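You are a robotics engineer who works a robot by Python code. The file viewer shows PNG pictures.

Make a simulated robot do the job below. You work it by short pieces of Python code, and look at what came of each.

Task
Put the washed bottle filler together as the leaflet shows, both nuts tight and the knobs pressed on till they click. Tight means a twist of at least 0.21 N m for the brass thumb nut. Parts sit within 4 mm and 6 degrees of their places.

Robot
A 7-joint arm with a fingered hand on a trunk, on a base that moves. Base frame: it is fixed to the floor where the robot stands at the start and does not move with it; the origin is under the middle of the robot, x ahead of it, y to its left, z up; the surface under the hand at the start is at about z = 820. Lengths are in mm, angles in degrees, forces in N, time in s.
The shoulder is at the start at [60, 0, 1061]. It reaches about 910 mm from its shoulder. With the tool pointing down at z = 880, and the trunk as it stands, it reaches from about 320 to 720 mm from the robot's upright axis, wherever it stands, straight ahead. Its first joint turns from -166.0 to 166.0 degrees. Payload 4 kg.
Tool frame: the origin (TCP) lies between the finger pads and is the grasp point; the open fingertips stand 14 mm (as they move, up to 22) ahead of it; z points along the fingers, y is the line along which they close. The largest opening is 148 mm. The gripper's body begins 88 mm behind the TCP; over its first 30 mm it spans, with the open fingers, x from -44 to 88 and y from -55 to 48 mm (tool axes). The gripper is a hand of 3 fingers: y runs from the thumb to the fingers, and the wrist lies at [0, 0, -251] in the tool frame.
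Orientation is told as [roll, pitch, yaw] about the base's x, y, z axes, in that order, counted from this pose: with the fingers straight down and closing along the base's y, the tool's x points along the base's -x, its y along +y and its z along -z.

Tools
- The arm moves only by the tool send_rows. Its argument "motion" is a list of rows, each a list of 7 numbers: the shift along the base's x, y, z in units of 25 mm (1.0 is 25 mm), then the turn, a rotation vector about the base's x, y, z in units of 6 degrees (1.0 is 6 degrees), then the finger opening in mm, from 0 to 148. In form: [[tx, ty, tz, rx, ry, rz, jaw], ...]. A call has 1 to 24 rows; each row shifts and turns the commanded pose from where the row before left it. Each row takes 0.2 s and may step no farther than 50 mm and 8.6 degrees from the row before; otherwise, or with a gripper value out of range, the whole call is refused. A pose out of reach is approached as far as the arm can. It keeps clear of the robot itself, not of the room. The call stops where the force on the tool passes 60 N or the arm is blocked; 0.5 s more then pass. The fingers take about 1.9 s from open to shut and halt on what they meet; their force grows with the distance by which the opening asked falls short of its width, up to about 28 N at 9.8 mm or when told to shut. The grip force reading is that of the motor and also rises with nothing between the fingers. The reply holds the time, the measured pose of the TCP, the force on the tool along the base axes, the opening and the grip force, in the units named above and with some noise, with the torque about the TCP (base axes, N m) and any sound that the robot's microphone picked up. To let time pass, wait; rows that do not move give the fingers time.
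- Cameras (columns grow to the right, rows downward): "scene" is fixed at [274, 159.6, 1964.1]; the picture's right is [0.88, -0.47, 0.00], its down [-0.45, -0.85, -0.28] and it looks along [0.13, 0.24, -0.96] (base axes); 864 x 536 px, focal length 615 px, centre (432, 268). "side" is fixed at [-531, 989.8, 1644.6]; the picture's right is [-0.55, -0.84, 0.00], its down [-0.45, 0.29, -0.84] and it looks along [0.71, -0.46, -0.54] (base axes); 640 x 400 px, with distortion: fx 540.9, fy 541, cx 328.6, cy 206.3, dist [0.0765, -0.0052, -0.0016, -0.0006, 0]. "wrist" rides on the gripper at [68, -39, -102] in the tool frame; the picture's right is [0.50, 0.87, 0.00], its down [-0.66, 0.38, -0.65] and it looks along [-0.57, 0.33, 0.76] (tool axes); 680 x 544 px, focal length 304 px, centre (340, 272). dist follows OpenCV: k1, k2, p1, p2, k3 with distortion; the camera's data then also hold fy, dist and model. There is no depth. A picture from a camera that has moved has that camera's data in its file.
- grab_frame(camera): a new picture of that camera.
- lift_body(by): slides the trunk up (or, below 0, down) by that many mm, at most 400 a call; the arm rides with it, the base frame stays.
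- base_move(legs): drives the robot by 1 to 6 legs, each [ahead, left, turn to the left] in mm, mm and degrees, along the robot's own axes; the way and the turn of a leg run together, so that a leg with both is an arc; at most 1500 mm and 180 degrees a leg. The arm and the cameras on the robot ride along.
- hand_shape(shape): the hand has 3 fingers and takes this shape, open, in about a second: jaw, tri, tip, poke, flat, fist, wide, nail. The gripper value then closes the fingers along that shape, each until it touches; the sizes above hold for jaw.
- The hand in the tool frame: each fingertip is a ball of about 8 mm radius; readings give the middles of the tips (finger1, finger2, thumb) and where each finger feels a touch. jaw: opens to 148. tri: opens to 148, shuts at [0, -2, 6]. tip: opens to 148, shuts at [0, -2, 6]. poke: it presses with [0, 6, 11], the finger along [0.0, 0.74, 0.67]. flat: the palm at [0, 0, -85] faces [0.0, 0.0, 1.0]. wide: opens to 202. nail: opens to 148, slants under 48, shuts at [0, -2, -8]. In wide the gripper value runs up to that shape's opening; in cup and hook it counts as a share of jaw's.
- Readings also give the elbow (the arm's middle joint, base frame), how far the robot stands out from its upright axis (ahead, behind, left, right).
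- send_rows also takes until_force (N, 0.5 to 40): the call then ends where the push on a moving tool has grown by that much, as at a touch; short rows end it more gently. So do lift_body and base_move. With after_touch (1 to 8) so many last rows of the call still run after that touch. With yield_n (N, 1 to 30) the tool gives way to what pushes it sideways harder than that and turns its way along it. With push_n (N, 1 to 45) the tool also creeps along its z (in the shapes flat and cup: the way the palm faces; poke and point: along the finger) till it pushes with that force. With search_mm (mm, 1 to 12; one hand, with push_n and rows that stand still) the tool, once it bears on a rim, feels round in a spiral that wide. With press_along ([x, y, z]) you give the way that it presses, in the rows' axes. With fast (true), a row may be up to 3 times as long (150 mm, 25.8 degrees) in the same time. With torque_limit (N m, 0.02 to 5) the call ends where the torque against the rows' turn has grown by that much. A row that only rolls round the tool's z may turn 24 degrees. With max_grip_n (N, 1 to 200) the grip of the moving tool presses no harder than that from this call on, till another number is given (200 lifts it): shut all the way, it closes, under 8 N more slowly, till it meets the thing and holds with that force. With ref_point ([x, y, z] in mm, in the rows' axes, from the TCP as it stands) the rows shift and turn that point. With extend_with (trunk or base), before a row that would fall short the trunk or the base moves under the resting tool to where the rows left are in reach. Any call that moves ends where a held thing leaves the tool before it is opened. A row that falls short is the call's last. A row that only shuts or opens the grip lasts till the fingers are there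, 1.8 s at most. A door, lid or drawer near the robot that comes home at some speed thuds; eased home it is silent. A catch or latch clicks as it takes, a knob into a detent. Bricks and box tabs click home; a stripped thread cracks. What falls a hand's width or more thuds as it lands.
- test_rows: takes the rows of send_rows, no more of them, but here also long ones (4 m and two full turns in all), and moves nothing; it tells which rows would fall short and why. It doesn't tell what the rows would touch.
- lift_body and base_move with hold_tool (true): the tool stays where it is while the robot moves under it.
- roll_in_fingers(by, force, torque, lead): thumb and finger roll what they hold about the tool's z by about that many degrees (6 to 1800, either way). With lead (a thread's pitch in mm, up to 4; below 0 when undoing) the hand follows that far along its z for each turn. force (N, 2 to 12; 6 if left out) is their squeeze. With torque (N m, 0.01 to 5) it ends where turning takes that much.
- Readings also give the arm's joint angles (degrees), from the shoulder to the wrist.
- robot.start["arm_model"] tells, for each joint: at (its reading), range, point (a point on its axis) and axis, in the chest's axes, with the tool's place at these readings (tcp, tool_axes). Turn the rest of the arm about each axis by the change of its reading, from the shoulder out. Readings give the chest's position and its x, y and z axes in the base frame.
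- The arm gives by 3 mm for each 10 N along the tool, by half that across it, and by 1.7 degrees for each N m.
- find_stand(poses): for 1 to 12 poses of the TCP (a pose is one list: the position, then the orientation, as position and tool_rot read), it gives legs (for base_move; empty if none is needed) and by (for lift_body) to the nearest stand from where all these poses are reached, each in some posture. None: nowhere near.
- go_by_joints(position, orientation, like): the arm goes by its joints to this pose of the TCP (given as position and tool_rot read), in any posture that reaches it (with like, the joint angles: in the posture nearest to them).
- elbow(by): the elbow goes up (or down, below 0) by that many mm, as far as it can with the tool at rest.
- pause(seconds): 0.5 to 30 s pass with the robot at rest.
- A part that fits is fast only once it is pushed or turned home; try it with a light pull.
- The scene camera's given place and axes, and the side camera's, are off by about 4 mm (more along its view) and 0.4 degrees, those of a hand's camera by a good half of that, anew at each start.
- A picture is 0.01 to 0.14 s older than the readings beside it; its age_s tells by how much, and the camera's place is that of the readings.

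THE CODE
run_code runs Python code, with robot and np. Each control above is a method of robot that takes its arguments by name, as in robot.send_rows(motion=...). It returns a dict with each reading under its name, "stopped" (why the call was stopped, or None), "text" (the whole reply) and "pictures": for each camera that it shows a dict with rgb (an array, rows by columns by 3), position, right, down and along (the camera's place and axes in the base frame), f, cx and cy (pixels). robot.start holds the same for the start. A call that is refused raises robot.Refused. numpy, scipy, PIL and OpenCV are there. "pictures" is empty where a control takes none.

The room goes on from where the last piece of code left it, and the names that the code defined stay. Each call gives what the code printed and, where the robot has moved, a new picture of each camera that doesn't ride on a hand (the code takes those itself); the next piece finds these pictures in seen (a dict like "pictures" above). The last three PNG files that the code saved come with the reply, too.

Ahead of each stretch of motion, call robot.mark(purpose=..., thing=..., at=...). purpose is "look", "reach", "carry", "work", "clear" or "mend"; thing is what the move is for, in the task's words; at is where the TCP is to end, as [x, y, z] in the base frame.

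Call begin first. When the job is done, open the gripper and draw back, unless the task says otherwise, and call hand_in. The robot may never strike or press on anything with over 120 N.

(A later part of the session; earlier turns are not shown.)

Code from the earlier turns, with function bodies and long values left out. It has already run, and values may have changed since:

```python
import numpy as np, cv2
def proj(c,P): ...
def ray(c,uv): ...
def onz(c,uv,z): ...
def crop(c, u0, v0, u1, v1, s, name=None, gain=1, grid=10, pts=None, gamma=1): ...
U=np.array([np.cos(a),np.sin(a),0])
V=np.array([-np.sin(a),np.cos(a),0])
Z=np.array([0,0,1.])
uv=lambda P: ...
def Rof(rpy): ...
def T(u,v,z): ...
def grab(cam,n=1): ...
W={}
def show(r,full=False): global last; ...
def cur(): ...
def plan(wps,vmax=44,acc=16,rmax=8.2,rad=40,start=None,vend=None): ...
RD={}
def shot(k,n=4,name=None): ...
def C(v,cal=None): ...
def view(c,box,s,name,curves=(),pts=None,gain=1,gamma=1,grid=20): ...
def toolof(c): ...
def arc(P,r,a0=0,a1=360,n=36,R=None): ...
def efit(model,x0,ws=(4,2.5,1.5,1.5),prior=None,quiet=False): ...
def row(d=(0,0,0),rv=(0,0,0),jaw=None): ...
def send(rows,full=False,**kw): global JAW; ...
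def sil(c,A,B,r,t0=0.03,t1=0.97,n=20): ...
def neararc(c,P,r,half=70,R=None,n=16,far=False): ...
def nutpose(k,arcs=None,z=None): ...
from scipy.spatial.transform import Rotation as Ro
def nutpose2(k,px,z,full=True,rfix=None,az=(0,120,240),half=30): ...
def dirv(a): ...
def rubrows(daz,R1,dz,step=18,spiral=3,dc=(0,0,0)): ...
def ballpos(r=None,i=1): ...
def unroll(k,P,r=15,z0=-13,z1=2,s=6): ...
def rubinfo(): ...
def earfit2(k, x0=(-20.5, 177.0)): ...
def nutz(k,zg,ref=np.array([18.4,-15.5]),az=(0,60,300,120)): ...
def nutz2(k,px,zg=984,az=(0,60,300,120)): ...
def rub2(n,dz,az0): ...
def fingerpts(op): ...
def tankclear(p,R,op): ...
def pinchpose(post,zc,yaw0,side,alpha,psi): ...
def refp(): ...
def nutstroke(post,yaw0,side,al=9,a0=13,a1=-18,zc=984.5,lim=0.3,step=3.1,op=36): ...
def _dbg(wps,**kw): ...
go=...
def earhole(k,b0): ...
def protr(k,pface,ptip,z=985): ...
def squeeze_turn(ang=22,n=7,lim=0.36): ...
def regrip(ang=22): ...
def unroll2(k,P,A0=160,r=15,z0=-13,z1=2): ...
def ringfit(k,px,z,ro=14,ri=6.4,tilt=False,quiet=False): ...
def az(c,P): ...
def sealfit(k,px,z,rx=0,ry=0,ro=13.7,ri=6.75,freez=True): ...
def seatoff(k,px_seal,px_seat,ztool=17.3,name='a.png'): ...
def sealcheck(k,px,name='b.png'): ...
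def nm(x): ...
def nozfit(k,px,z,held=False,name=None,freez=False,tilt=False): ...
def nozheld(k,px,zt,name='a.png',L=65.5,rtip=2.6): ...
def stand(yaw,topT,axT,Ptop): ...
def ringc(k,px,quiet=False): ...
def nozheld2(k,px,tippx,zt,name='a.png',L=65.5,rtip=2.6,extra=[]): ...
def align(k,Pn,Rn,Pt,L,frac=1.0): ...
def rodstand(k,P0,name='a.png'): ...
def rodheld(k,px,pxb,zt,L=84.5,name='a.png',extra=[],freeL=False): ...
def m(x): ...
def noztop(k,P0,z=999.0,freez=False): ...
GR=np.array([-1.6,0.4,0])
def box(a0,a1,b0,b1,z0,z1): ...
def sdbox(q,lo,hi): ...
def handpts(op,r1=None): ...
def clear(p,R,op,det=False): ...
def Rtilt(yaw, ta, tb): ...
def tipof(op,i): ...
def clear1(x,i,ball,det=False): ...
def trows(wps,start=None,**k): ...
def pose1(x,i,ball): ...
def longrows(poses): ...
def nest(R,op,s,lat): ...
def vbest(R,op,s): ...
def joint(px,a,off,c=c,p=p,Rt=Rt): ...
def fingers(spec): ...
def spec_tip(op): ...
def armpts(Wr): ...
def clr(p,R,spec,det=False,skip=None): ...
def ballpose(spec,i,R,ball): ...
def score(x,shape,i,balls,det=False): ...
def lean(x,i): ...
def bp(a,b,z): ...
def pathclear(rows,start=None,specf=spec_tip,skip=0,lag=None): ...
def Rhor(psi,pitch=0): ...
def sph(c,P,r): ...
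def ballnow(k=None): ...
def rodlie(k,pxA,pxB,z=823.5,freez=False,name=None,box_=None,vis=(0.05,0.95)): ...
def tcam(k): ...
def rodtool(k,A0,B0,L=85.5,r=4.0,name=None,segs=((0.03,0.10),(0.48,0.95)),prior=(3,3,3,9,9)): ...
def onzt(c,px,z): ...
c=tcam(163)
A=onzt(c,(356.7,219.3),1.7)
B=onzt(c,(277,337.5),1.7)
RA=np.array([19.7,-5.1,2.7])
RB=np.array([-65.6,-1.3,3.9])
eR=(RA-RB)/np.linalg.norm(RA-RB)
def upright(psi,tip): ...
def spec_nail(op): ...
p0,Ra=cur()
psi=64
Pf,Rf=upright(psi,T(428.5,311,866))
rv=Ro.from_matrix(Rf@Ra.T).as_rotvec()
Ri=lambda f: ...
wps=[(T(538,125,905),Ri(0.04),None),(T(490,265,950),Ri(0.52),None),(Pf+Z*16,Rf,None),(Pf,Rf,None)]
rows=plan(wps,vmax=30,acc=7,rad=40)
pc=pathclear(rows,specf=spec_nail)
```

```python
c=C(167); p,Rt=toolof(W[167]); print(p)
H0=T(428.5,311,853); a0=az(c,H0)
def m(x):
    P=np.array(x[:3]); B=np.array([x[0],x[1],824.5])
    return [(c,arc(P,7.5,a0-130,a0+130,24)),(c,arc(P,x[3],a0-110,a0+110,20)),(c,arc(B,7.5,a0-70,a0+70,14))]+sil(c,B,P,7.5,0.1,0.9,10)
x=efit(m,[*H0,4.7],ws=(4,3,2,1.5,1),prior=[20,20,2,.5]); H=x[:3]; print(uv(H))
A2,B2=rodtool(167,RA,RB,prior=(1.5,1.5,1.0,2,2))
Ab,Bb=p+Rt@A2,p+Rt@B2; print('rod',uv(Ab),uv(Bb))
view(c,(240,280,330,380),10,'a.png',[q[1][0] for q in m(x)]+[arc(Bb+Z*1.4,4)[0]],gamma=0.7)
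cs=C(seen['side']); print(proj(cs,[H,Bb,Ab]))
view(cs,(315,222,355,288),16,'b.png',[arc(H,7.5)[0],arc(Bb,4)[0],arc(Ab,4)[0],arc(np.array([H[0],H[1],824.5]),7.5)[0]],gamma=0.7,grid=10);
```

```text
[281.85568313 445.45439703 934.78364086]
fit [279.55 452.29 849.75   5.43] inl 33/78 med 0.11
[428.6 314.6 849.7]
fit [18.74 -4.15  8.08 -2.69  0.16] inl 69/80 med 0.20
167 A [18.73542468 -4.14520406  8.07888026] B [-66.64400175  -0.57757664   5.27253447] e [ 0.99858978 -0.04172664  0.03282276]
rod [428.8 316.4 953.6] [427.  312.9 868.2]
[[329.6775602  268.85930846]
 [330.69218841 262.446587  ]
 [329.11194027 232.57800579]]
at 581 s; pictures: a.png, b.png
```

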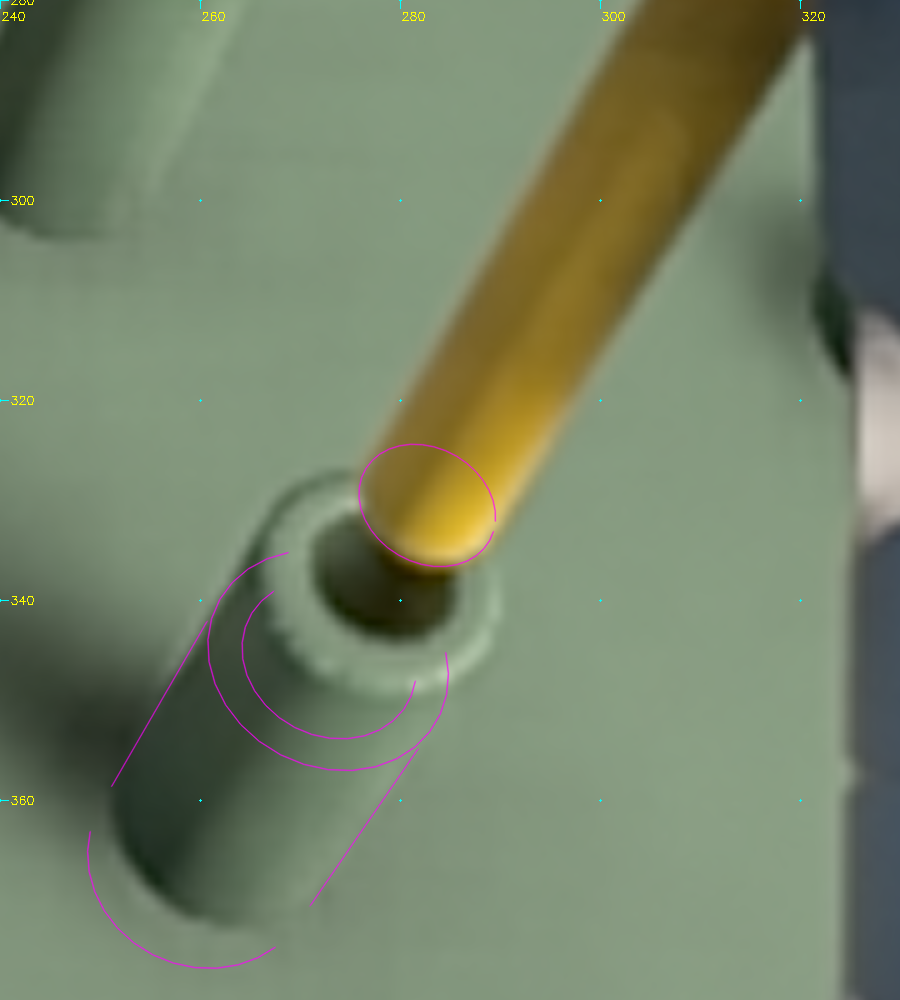

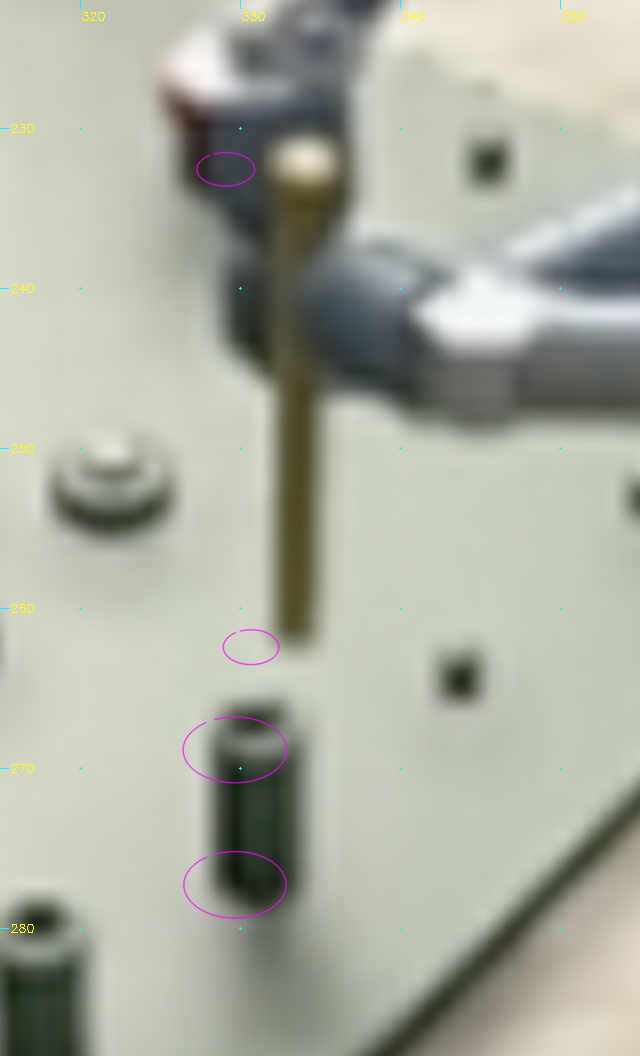

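```python
H0=onz(c,(278.2,337.9),853); a0=az(c,H0)
def m(x):
    P=np.array(x[:3]); B=np.array([x[0],x[1],x[2]-28.5])
    return [(c,arc(P,x[4],a0-130,a0+130,24)),(c,arc(P,x[3],a0-110,a0+110,20)),(c,arc(B,x[4],a0-70,a0+40,14))]+sil(c,B,P,x[4],0.1,0.9,10)
x=efit(m,[*H0,4.7,7.5],ws=(2,1.5,1),prior=[20,20,.01,.5,.3]); H=x[:3]; print(uv(H),'tool',Rt.T@(H-p))
view(c,(240,280,330,380),10,'a.png',[q[1][0] for q in m(x)],gamma=0.7)
SD=grab('side',4); cs=C(SD)
im=cs['f32'].mean(2)
def cx(y0,y1,x0,x1):
    pr=im[y0:y1,x0:x1].mean(0); bg=np.linspace(pr[0],pr[-1],len(pr)); w=np.clip(bg-pr,0,None); return (w*(np.arange(x0,x1)+.5)).sum()/w.sum(), w.sum()/w.max()
for y in (248,252,256,259): print('rod',y+1,cx(y,y+2,329,339))
for y in (270,273,275): print('holder',y+1,cx(y,y+2,326,337))
print(proj(cs,[H,H-Z*28.5,H+Z*13,H+Z*50,H+Z*98]))
print('cam dir',uv(cs['right']),np.linalg.norm(cs['position']-H)/541)
crop(cs,315,222,355,288,16,'b.png',gamma=0.7,grid=10);
print(robot.grab_frame(camera='wrist')['text'][:420])
```

```text
fit [281.14 456.37 853.     4.5    7.86] inl 57/78 med 0.24
[431.6 317.8 853. ] tool [-81.61279398   2.07837734  11.96953081]
rod 249 (np.float64(333.77647177864395), np.float32(2.90591))
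rod 253 (np.float64(333.65421089728056), np.float32(2.8290977))
rod 257 (np.float64(333.59800567423855), np.float32(2.8540695))
rod 260 (np.float64(333.55246106173837), np.float32(2.7866848))
holder 271 (np.float64(331.0894046522707), np.float32(5.4507704))
holder 274 (np.float64(331.0975024403517), np.float32(5.467732))
holder 276 (np.float64(331.11177503093177), np.float32(5.5023985))
[[327.82447837 268.01678152]
 [327.85723171 277.55118458]
 [327.8091956  263.5921787 ]
 [327.76446836 250.72973435]
 [327.70356722 233.41921526]]
cam dir [-0.8 -0.6 -0. ] 2.3277336459635602
taken
at 581 s; pictures: a.png, b.png
```

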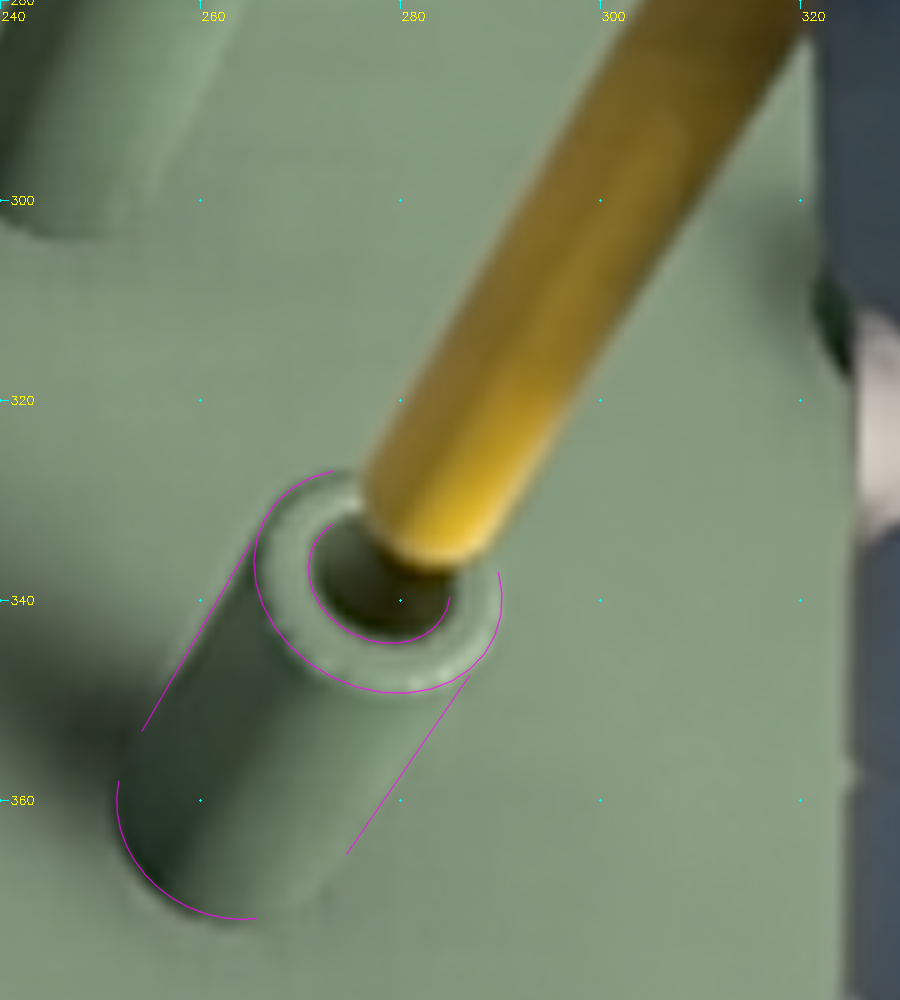

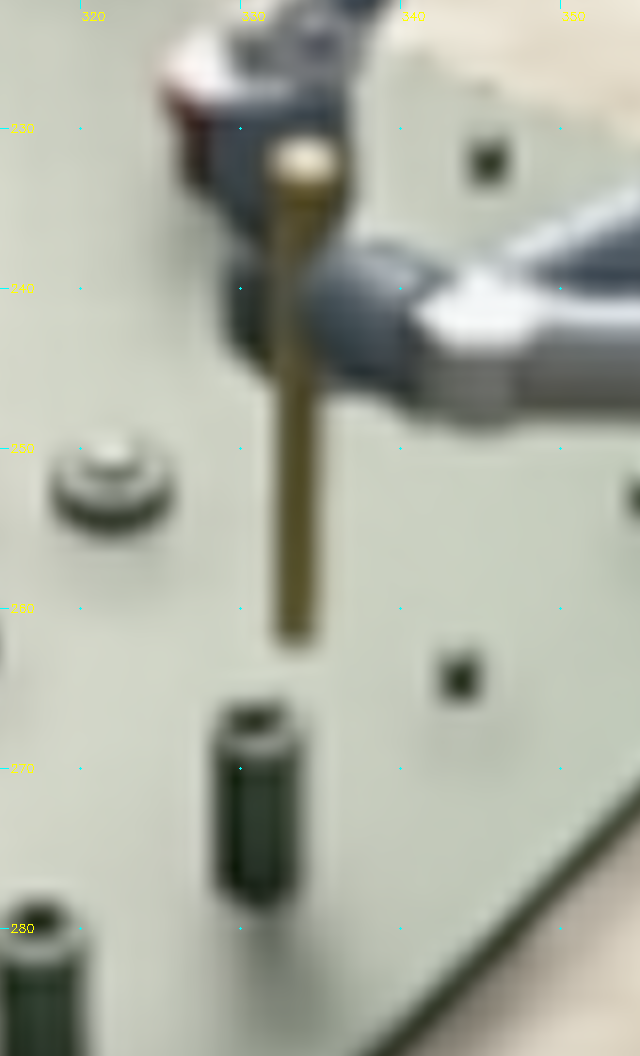

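```python
def tipsolve(k,Bb,H,dpx):
    c=C(k); d=(Bb-c['position']); d/=np.linalg.norm(d)
    f=lambda t: proj(cs,[c['position']+t*d])[0,0]-proj(cs,[np.r_[H[:2],(c['position']+t*d)[2]]])[0,0]-dpx
    from scipy.optimize import brentq
    t=brentq(f,150,200); return c['position']+t*d
tip=tipsolve(167,Bb,H,2.44); print(uv(tip),uv(H),'d',H-tip,'tip tool',Rt.T@(tip-p))
print(proj(cs,[tip,H]), proj(cs,[tip])-proj(cs,[H]))
for t in (0,1):
    pass
# lean seen from the wrist camera, across the view
n=np.cross(Ab-c['position'],Bb-c['position']); n/=np.linalg.norm(n); print('plane tilt from vertical',np.degrees(np.arcsin(n[2])),uv(n*100))
```

```text
[427.7 313.6 866.9] [431.6 317.8 853. ] d [  2.04686955   5.37230608 -13.86108539] tip tool [-67.91393973  -0.20444489   6.28524102]
[[330.24817554 262.95114852]
 [327.82447837 268.01678152]] [[ 2.42369717 -5.065633  ]]
plane tilt from vertical -0.7069802925507536 [-73.6  67.7  -1.2]
at 581 s; pictures: none, as the robot has not moved
```

```python
d=H-tip; p0,_=cur()
robot.mark(purpose='mend',thing='fallen rod, to stand it in its holder',at=[float(x) for x in p0+d+[0,0,-16]])
r=send([row((d[0]*.3,d[1]*.3,-2.5)),row((d[0]*.45,d[1]*.45,-4.5)),row((d[0]*.25,d[1]*.25,-3.5))]); print(r['fingertips'],r.get('touch'))
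shot(168,3); c=C(168); p,Rt=toolof(W[168])
H0=H; a0=az(c,H0)
x=efit(m,[*H0,4.5,7.8],ws=(3,2,1.5,1),prior=[20,20,.01,.2,.1]); H2=x[:3]; print(uv(H2),'tool',Rt.T@(H2-p))
view(c,(240,280,330,380),10,'a.png',[q[1][0] for q in m(x)],gamma=0.7)
SD=grab('side',4); cs=C(SD); im=cs['f32'].mean(2)
for y in (252,256,259,262): print('rod',y+1,cx(y,y+2,326,337))
for y in (270,273,275): print('holder',y+1,cx(y,y+2,326,337))
crop(cs,315,222,355,288,16,'b.png',gamma=0.7,grid=10);
```

```text
t 581.7 stop None pos [287.0, 449.0, 921.4] uv [434.3 308.8 921.4] rot [-71.3, 87.2, -165.2] F [0.0, 0.7, -0.5] M [0.02, 0.01, -0.01] w 5.3 g 5.5
    {'touch': [[2.5, 1.8, -3.1], None, [-0.1, -7.7, -5.2]], "joints allow a turn about the tool's z of": [280.0, -140.0]}
[[7.4, 3.9, -8.5], [-6.3, 4.6, -8.5], [1.0, -12.5, -8.4]] [[2.5, 1.8, -3.1], None, [-0.1, -7.7, -5.2]]
fit [281.16 454.64 853.     3.88   7.75] inl 62/78 med 0.17
[431.  316.2 853. ] tool [-69.8829017   -0.79474069   7.11518734]
rod 253 (np.float64(331.9537197644705), np.float32(3.0744936))
rod 257 (np.float64(331.7848555335202), np.float32(3.0385876))
rod 260 (np.float64(331.6819444870952), np.float32(3.13495))
rod 263 (np.float64(331.57135405279286), np.float32(3.010814))
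holder 271 (np.float64(331.0938387449645), np.float32(5.4610085))
holder 274 (np.float64(331.1047056347918), np.float32(5.4889646))
holder 276 (np.float64(331.1165381429215), np.float32(5.507366))
at 582 s; pictures: scene, side, a.png, b.png
```

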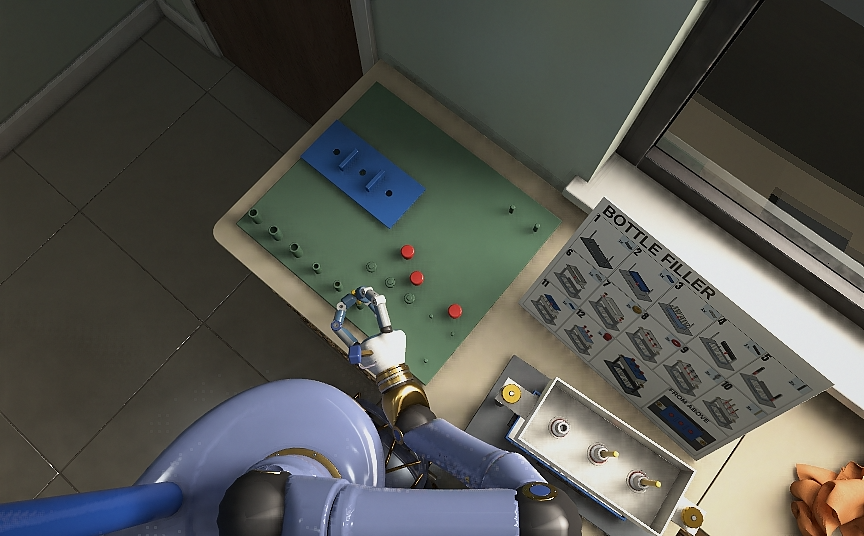

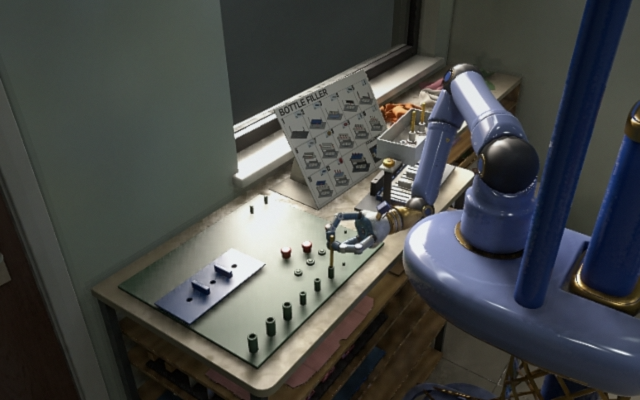

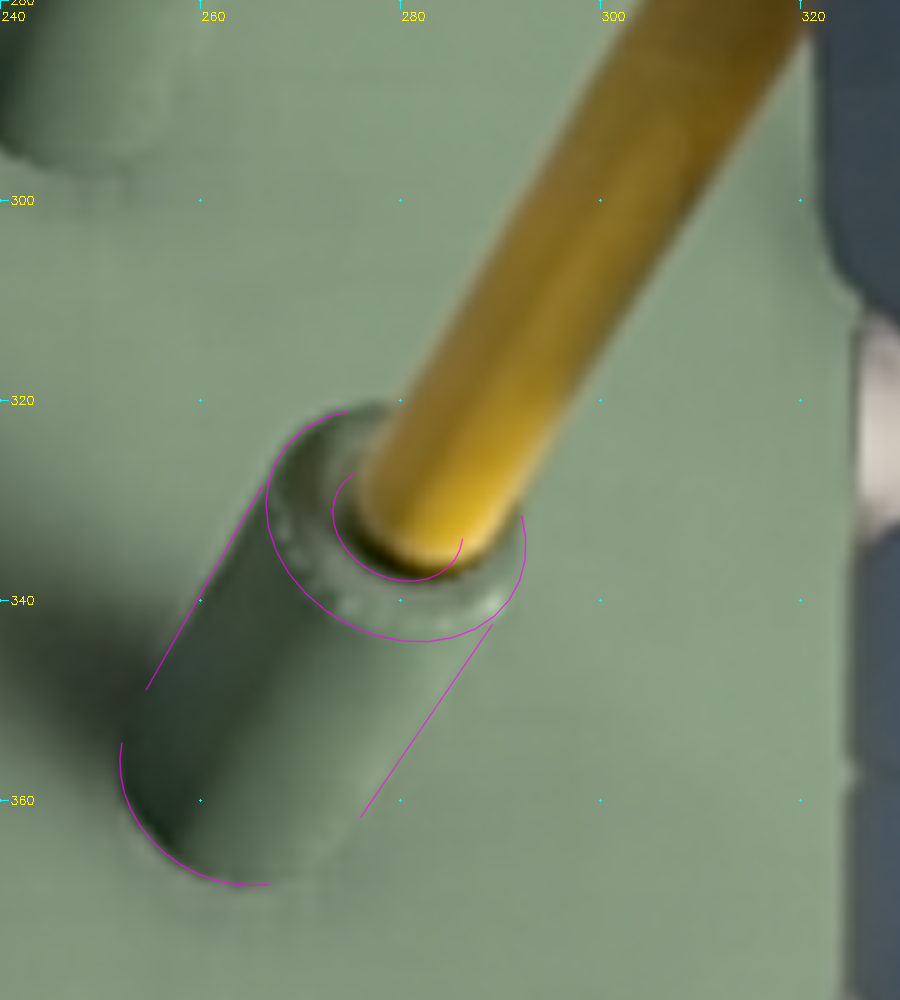

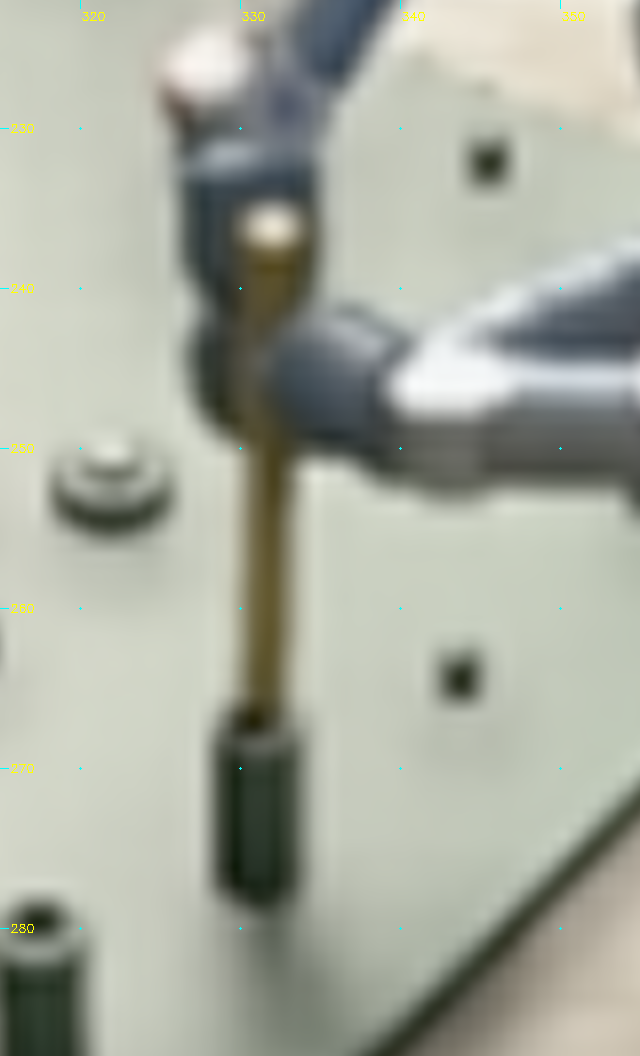

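```python
Bb=p+Rt@B2
tip=tipsolve(168,Bb,H2,0.4); d=H2-tip; print(d,uv(d))
d[2]=0
if np.linalg.norm(d)<2.2:
    lean=(0.8*U+0.6*V)*0.02
    r=send([row(d+[0,0,-0.3]),row((0,0,-1.5)),row((0,0,-1.5)),row((0,0,-2)),row(lean*3+[0,0,-3]),row(lean*4+[0,0,-4]),row(lean*4+[0,0,-4]),row(lean*2+[0,0,-2])],until_force=1.5)
    print(r['fingertips'])
    shot(169,2); crop(C(169),230,190,400,380,5,'a.png',gamma=0.7);
```

```text
[-0.41180091  1.38012461 -2.67552766] [ 0.1  1.4 -2.7]
t 583.6 stop None pos [286.3, 451.0, 905.0] uv [434.4 310.9 905. ] rot [-70.4, 87.3, -164.0] F [-0.2, -0.1, 0.2] M [0.01, -0.02, 0.02] w 5.3 g 4.9
    {'touch': [[3.1, 2.2, -2.7], None, [0.2, -7.8, -5.2]], "joints allow a turn about the tool's z of": [280.0, -130.0]}
[[7.4, 3.9, -8.5], [-6.3, 4.6, -8.5], [1.0, -12.5, -8.4]]
at 584 s; pictures: scene, side, a.png
```

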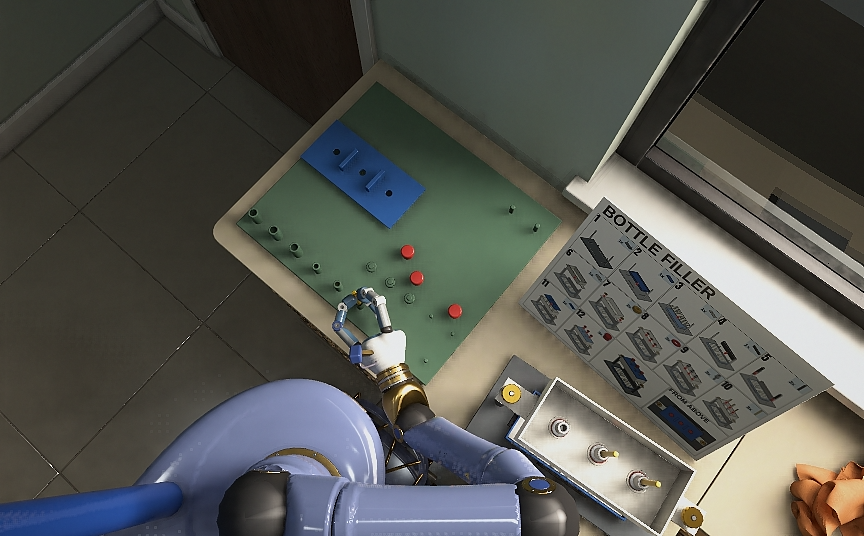

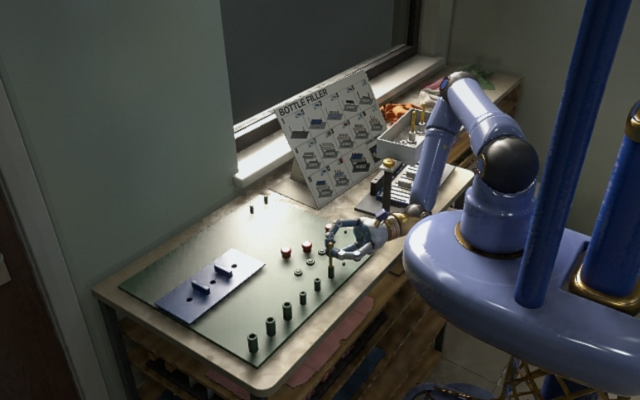

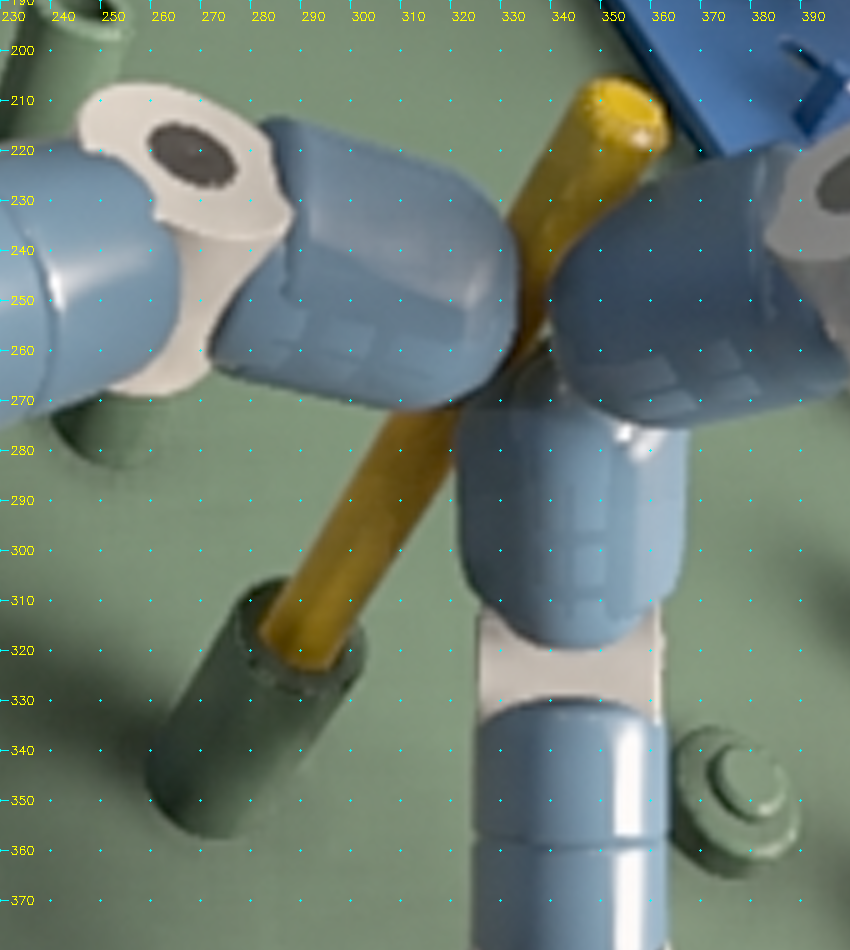

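```python
r=send([row((0,0,-3)),row((0,0,-3.5))],until_force=1.5)
r=send([row(jaw=18)],full=True)
shot(170,2); crop(C(170),230,190,400,380,5,'a.png',gamma=0.7)
for k in (136,139,142,147,149,150,151): print(k,RD[k]['position'],RD[k]['tool_rot'],RD[k]['joint angles'])
print(GR)
```

```text
t 584.4 stop None pos [286.0, 452.0, 896.1] uv [434.5 311.9 896.1] rot [-70.6, 87.4, -164.3] F [-0.3, -0.6, 0.9] M [-0.03, 0.03, 0.0] w 5.3 g 5.4
    {'touch': [[2.8, 2.1, -3.0], None, [-0.3, -8.1, -6.5]], "joints allow a turn about the tool's z of": [280.0, -130.0]}
t: 585.4
position: [286.1, 452.0, 896.1]
tool_rot: [-69.9, 87.3, -163.8]
ft_force: [0.8, 0.3, -0.3]
mean force: [0.14, -0.15, -0.06]
torque: [-0.01, 0.0, -0.01]
grip_width: 17.8
grasp_force: 0.0
shape: nail
fingertips: [[14.9, 8.7, -8.0], [-15.0, 9.7, -8.4], [0.2, -18.1, -7.9]]
joint angles: [52.9, 81.5, 24.8, 134.2, 83.1, 56.5, -115.2]
elbow: [353.0, 23.6, 1161.3]
joints allow a turn about the tool's z of: [280.0, -130.0]
trunk travel left (down, up): [-581.0, 9.0]
robot x, y, heading: [1.7, 164.7, 21.7]
stands out: [399.0, 334.0, 341.0, 342.0]
chest position: [1.3, 164.1, 1144.0]
chest axes: [[0.9281, 0.3723, 0.0], [-0.3723, 0.9281, 0.0], [0.0, 0.0, 1.0]]
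136 [280.9, 447.9, 932.0] [0.4, 0.1, 25.1] [-11.6, 21.9, 17.5, 129.8, -12.2, 29.7, -54.6]
139 [530.4, -37.4, 1086.4] [0.8, -0.6, -0.2] [39.9, 32.1, -11.7, 78.3, 7.7, 70.0, -120.5]
142 [260.2, 496.8, 932.4] [-0.1, 0.1, 21.6] [-19.1, 25.3, 18.0, 124.2, -14.3, 32.6, -42.3]
147 [239.5, 547.6, 933.1] [-0.5, 0.1, 19.9] [-26.9, 28.9, 17.4, 117.0, -14.4, 36.4, -34.0]
149 [238.0, 547.8, 956.8] [-0.2, -0.1, 19.9] [-25.6, 25.9, 18.8, 116.8, -13.0, 39.5, -35.2]
150 [500.7, 28.3, 1089.5] [-0.4, -0.2, 10.2] [31.1, 22.8, -13.4, 92.8, 5.4, 64.5, -124.2]
151 [498.2, 29.4, 1056.8] [-1.4, -0.6, 10.2] [30.8, 24.3, -13.0, 97.0, 5.2, 58.2, -123.8]
[-1.6  0.4  0. ]
at 585 s; pictures: scene, side, a.png
```

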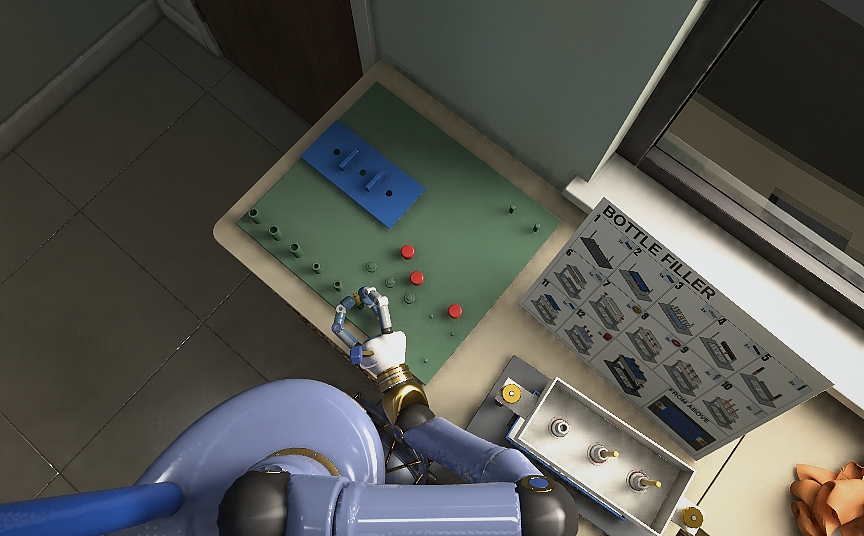

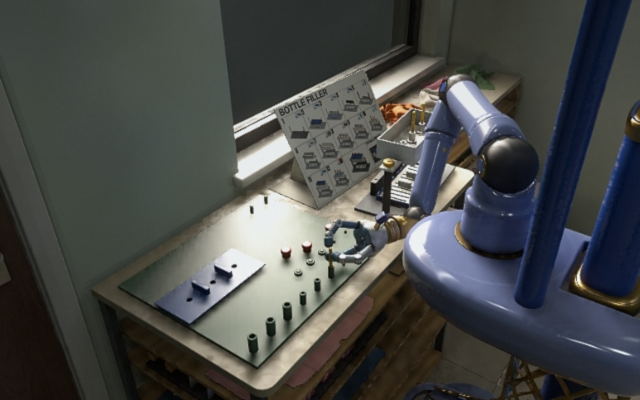

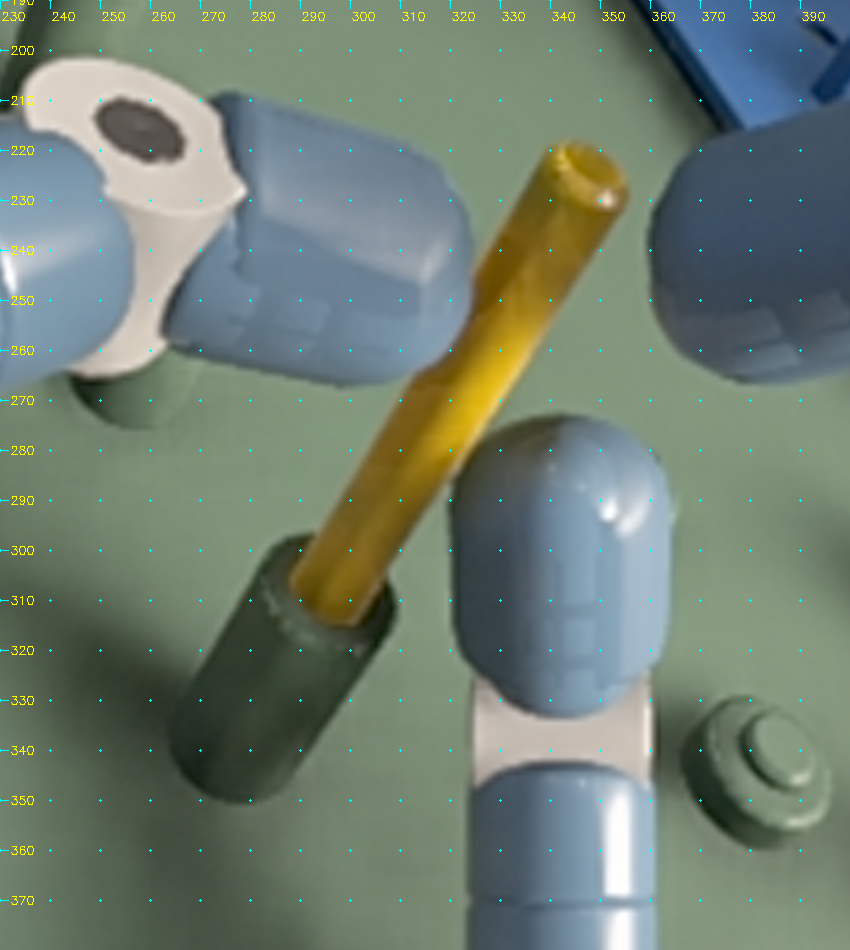

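```python
p0,Ra=cur(); zt=Ra[:,2]
Rv=Rof([0,0,-75]); rv=Ro.from_matrix(Rv@Ra.T).as_rotvec(); Ri=lambda f: Ro.from_rotvec(rv*f).as_matrix()@Ra
top=T(428.5,311,909); Ph=top+Z*26-Rv@np.array([-1.6,0.4,0])
wps=[(p0-zt*22+Z*8,Ri(0.01),24),(p0-zt*22+Z*58,Ri(0.3),None),(Ph+Z*16,Ri(0.85),None),(Ph,Rv,None)]
rows=plan(wps,vmax=40,acc=10,rad=20); print(len(rows),robot.test_rows(motion=rows)['text'][:100]); print(pathclear(rows,specf=spec_nail))
pp,RR=p0,Ra; mn=[]
for q in rows:
    pp=pp+25*np.array(q[:3]); RR=Ro.from_rotvec(np.radians(6*np.array(q[3:6]))).as_matrix()@RR
    F=fingers(spec_nail(q[6])); Q=(F[:,:3]+[0,0,3])@RR.T+pp; tt=T(431,316,909)
    mn.append((np.hypot(np.linalg.norm((Q-tt)[:,:2],axis=1),np.maximum(Q[:,2]-909,0))-F[:,3]-4).min())
print(np.round(mn,1))
if min(mn[1:])>3:
    robot.mark(purpose='reach',thing='third rod',at=[float(x) for x in Ph])
    r=go(wps,vmax=40,acc=10,rad=20)
    r=robot.hand_shape(shape='tip'); show(r,True); JAW=r['grip_width']
    shot(171,name='w.png')
```

```text
15 would fall short: row 5, 6, 7, 8, 9 (row 5: joint 4 at its end (1 is at the shoulder); short by 8.0 
[('table', 21.3), ('table', 30.1), ('table', 45.9), ('table', 67.2), ('post', 86.4), ('table', 100.8), ('table', 108.9), ('table', 114.2), ('table', 118.5), ('table', 122.3), ('table', 125.3), ('table', 124.3), ('table', 120.6), ('table', 117.5), ('table', 116.2)]
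[ 6.7 17.3 22.2 25.6 31.3 35.1 37.  37.7 37.4 36.8 35.7 33.6 29.2 24.6
 22.7]
NOT SENT: would fall short: row 5, 6, 7, 8, 9 (row 5: joint 4 at its end (1 is at the shoulder); short by 8.0 mm and 6.0 degrees; another posture of the arm reaches the last pose; with extend_with the robot looks for a place from which the rows are in reach)
fingertips at the last pose, as now bent (base frame): [[285.0, 467.0, 945.0], [293.0, 438.0, 945.0], [264.0, 446.0, 945.0]]
t: 586.3
position: [286.1, 452.0, 899.4]
tool_rot: [-72.9, 87.5, -166.5]
ft_force: [-2.0, 0.8, 5.3]
torque: [0.05, -0.07, 0.0]
grip_width: 142.0
grasp_force: 0.0
shape: tip
fingertips: [[69.4, 40.0, 6.0], [-60.5, 36.5, 9.4], [-0.3, -81.4, 6.3]]
touch: [-, [-70.4, 35.7, 8.4], -]
joint angles: [52.9, 81.4, 24.9, 134.4, 83.1, 56.6, -115.4]
elbow: [351.3, 26.8, 1163.1]
trunk travel left (down, up): [-581.0, 9.0]
robot x, y, heading: [1.7, 164.7, 21.7]
stands out: [427.0, 334.0, 341.0, 342.0]
chest position: [0.8, 163.9, 1144.2]
chest axes: [[0.9281, 0.3724, 0.0004], [-0.3724, 0.9281, 0.0], [-0.0004, -0.0002, 1.0]]
at 586 s; pictures: scene, side, w.png
```

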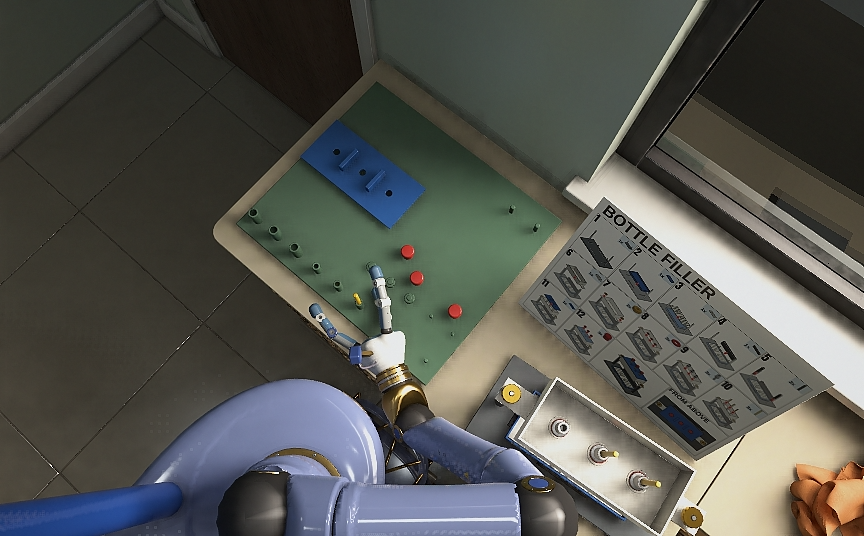

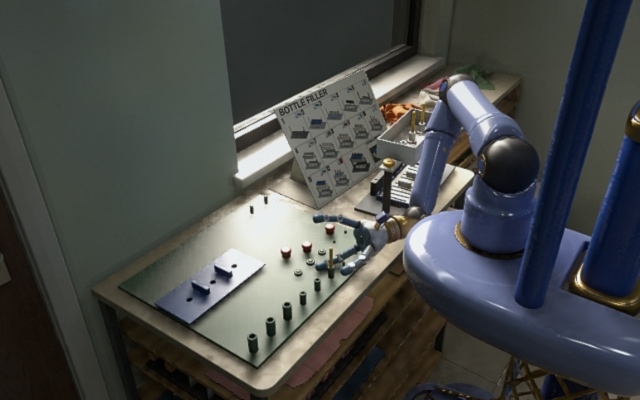

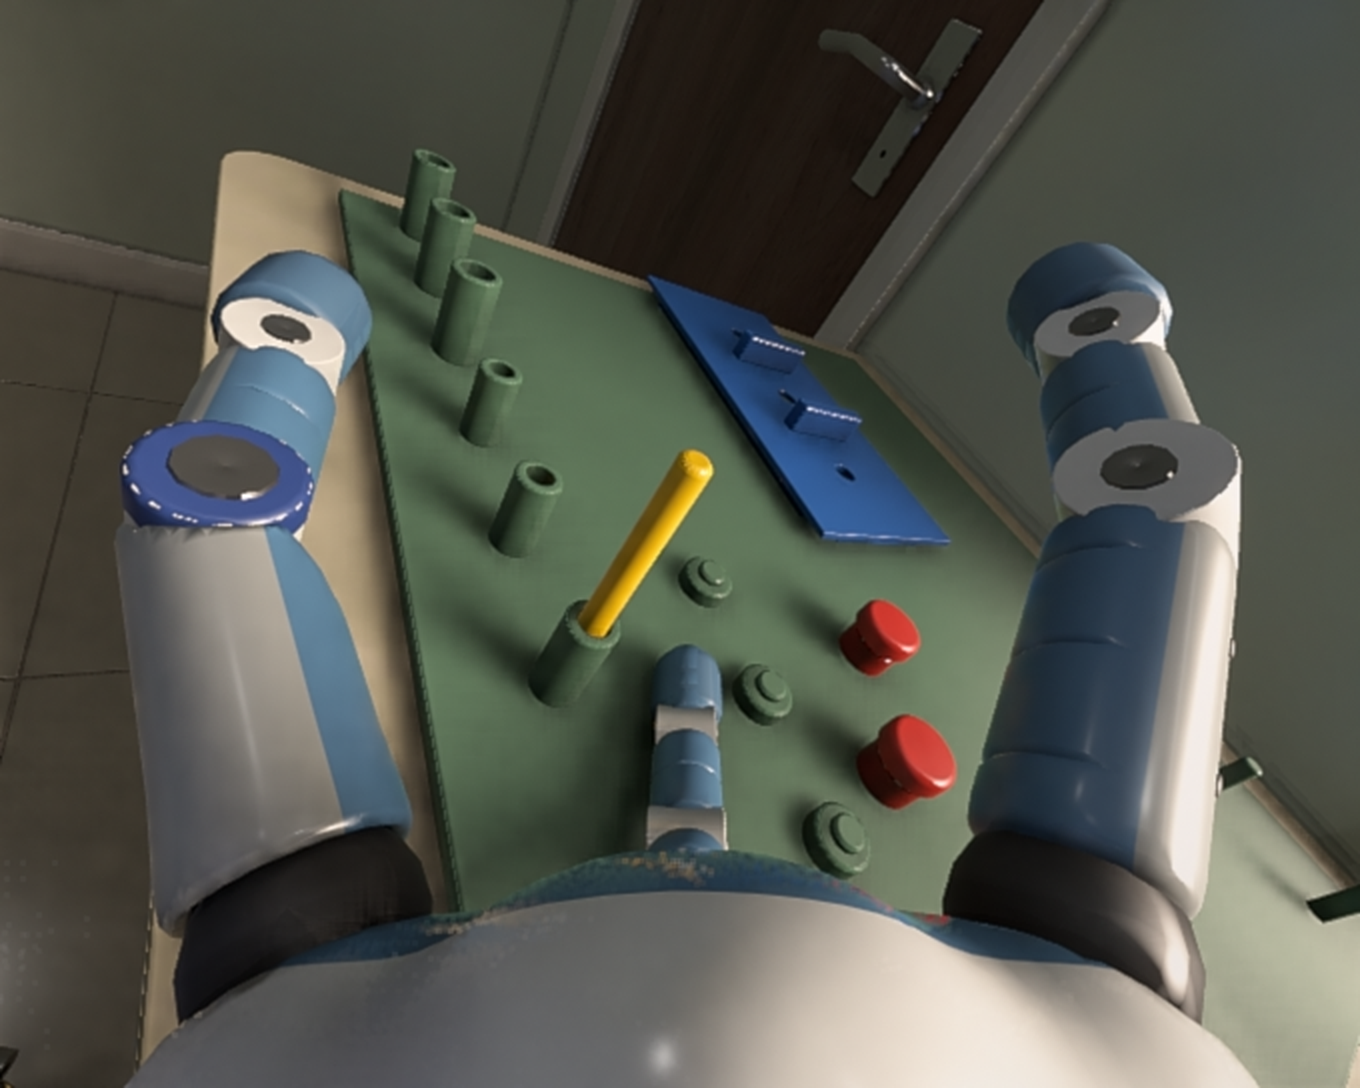

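```python
p0,Ra=cur(); zt=Ra[:,2]
def Rpitch(psi,th):
    R=Rhor(psi); return Ro.from_rotvec(np.cross(R[:,2],-Z)*np.radians(th)).as_matrix()@R
def rodgap(rows,tt,specf=spec_tip,start=None):
    pp,RR=start or cur(); mn=[]
    for q in rows:
        pp=pp+25*np.array(q[:3]); RR=Ro.from_rotvec(np.radians(6*np.array(q[3:6]))).as_matrix()@RR
        F=fingers(specf(q[6])); Q=(F[:,:3]+[0,0,3])@RR.T+pp
        mn.append((np.hypot(np.linalg.norm((Q-tt)[:,:2],axis=1),np.maximum(Q[:,2]-tt[2],0))-F[:,3]-4).min())
    return np.round(mn,1)
for yawf,du,ps in ((-65,15,80),(-65,30,85),(-55,40,90),(-65,55,85)):
    Rv=Rof([0,0,yawf]); Ph=top+Z*26-Rv@np.array([-1.6,0.4,0])
    wps=[(p0+Z*30+U*du*0.2,Ra,130),(p0+Z*66+U*du+V*10,Rpitch(ps,32),80),(Ph+Z*22+U*du*0.5,Rpitch(ps+8,72),30),(Ph,Rv,24)]
    rows=plan(wps,vmax=40,acc=10,rad=20); print(yawf,du,ps,len(rows),robot.test_rows(motion=rows)['text'][:130].split('\n')[0]); print([x[1] for x in pathclear(rows)]); print(rodgap(rows,T(431,316,909)))
```

```text
-65 15 80 16 every row is in reach
[10.3, 28.4, 46.1, 60.1, 62.3, 81.8, 98.5, 105.7, 110.7, 113.8, 115.3, 114.6, 111.0, 106.4, 103.4, 102.2]
[29.5 29.6 29.9 29.9 29.7 29.1 29.5 30.4 30.8 30.4 29.4 27.  23.  17.9
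 13.  11.1]
-65 30 85 16 every row is in reach
[10.3, 28.4, 45.7, 48.7, 47.7, 68.6, 97.4, 104.8, 110.1, 113.5, 115.2, 114.8, 111.3, 106.6, 103.5, 102.2]
[30.1 31.9 34.7 37.4 40.  41.  39.9 38.3 36.1 33.1 30.  26.2 21.8 18.5
 13.3 11.1]
-55 40 90 17 every row is in reach
[9.9, 26.9, 43.7, 43.0, 35.8, 52.2, 80.3, 100.9, 107.0, 111.3, 114.1, 115.4, 114.5, 110.8, 106.3, 103.4, 102.2]
[30.4 33.2 37.3 41.7 39.1 37.3 36.9 36.5 35.4 33.4 30.8 27.9 24.4 20.4
 18.  13.1 11.2]
-65 55 85 16 every row is in reach
[10.0, 27.3, 45.8, 41.2, 41.4, 65.8, 97.6, 104.9, 110.0, 113.4, 115.2, 114.8, 111.4, 106.6, 103.5, 102.2]
[31.  35.3 42.1 38.1 35.1 36.3 37.4 37.  35.  31.8 28.2 23.9 19.  16.4
 13.6 11.1]
at 586 s; pictures: scene, side
```

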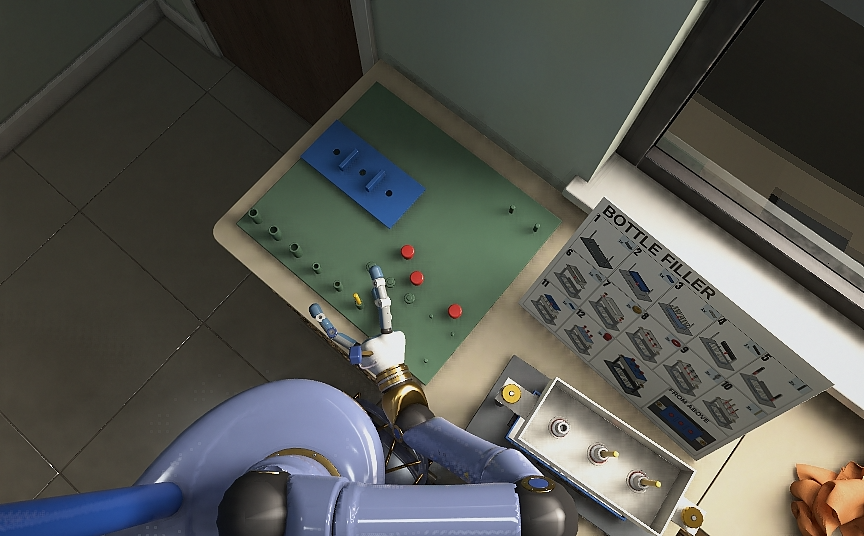

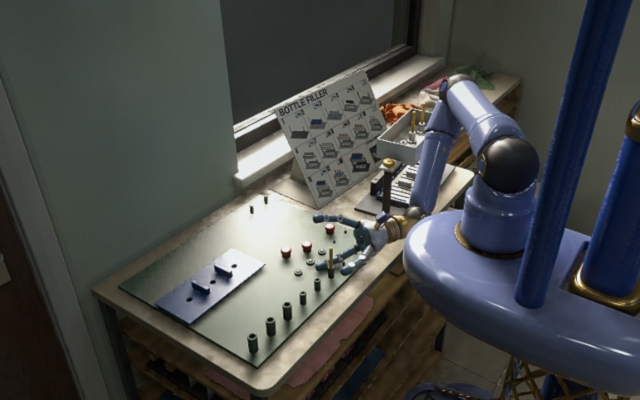

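```python
yawf,du,ps=-65,18,80
Rv=Rof([0,0,yawf]); Ph=top+Z*26-Rv@np.array([-1.6,0.4,0])
wps=[(p0+Z*30+U*du*0.2,Ra,130),(p0+Z*66+U*du+V*10,Rpitch(ps,32),80),(Ph+Z*22+U*du*0.5,Rpitch(ps+8,72),30),(Ph,Rv,24)]
robot.mark(purpose='reach',thing='third rod',at=[float(x) for x in Ph])
r=go(wps,vmax=40,acc=10,rad=20,full=True)
if r is not None:
    shot(172,name='w.png'); Pr=rodstand(172,top)
```

```text
t: 590.0
position: [279.0, 449.3, 934.1]
tool_rot: [0.4, -0.1, -64.8]
ft_force: [0.2, 0.3, 0.6]
torque: [0.03, 0.01, 0.03]
grip_width: 26.2
grasp_force: 0.1
shape: tip
fingertips: [[17.4, 10.3, 5.0], [-17.6, 10.2, 6.0], [-0.4, -20.3, 4.6]]
joint angles: [-28.1, 20.5, -0.2, 129.9, -0.1, 29.3, 24.8]
elbow: [156.2, 303.8, 1448.1]
joints allow a turn about the tool's z of: [210.0, -260.0]
trunk travel left (down, up): [-581.0, 9.0]
robot x, y, heading: [1.7, 164.7, 21.7]
stands out: [420.0, 334.0, 341.0, 327.0]
chest position: [1.2, 164.1, 1144.0]
chest axes: [[0.9281, 0.3723, 0.0], [-0.3723, 0.9281, 0.0], [0.0, 0.0, 1.0]]
fit [280.04 446.83 909.32   3.85] inl 80/80 med 0.15
[427.  309.4 909.3] tool [-2.61930013  1.20178011 24.46858681]
at 590 s; pictures: scene, side, w.png, a.png
```

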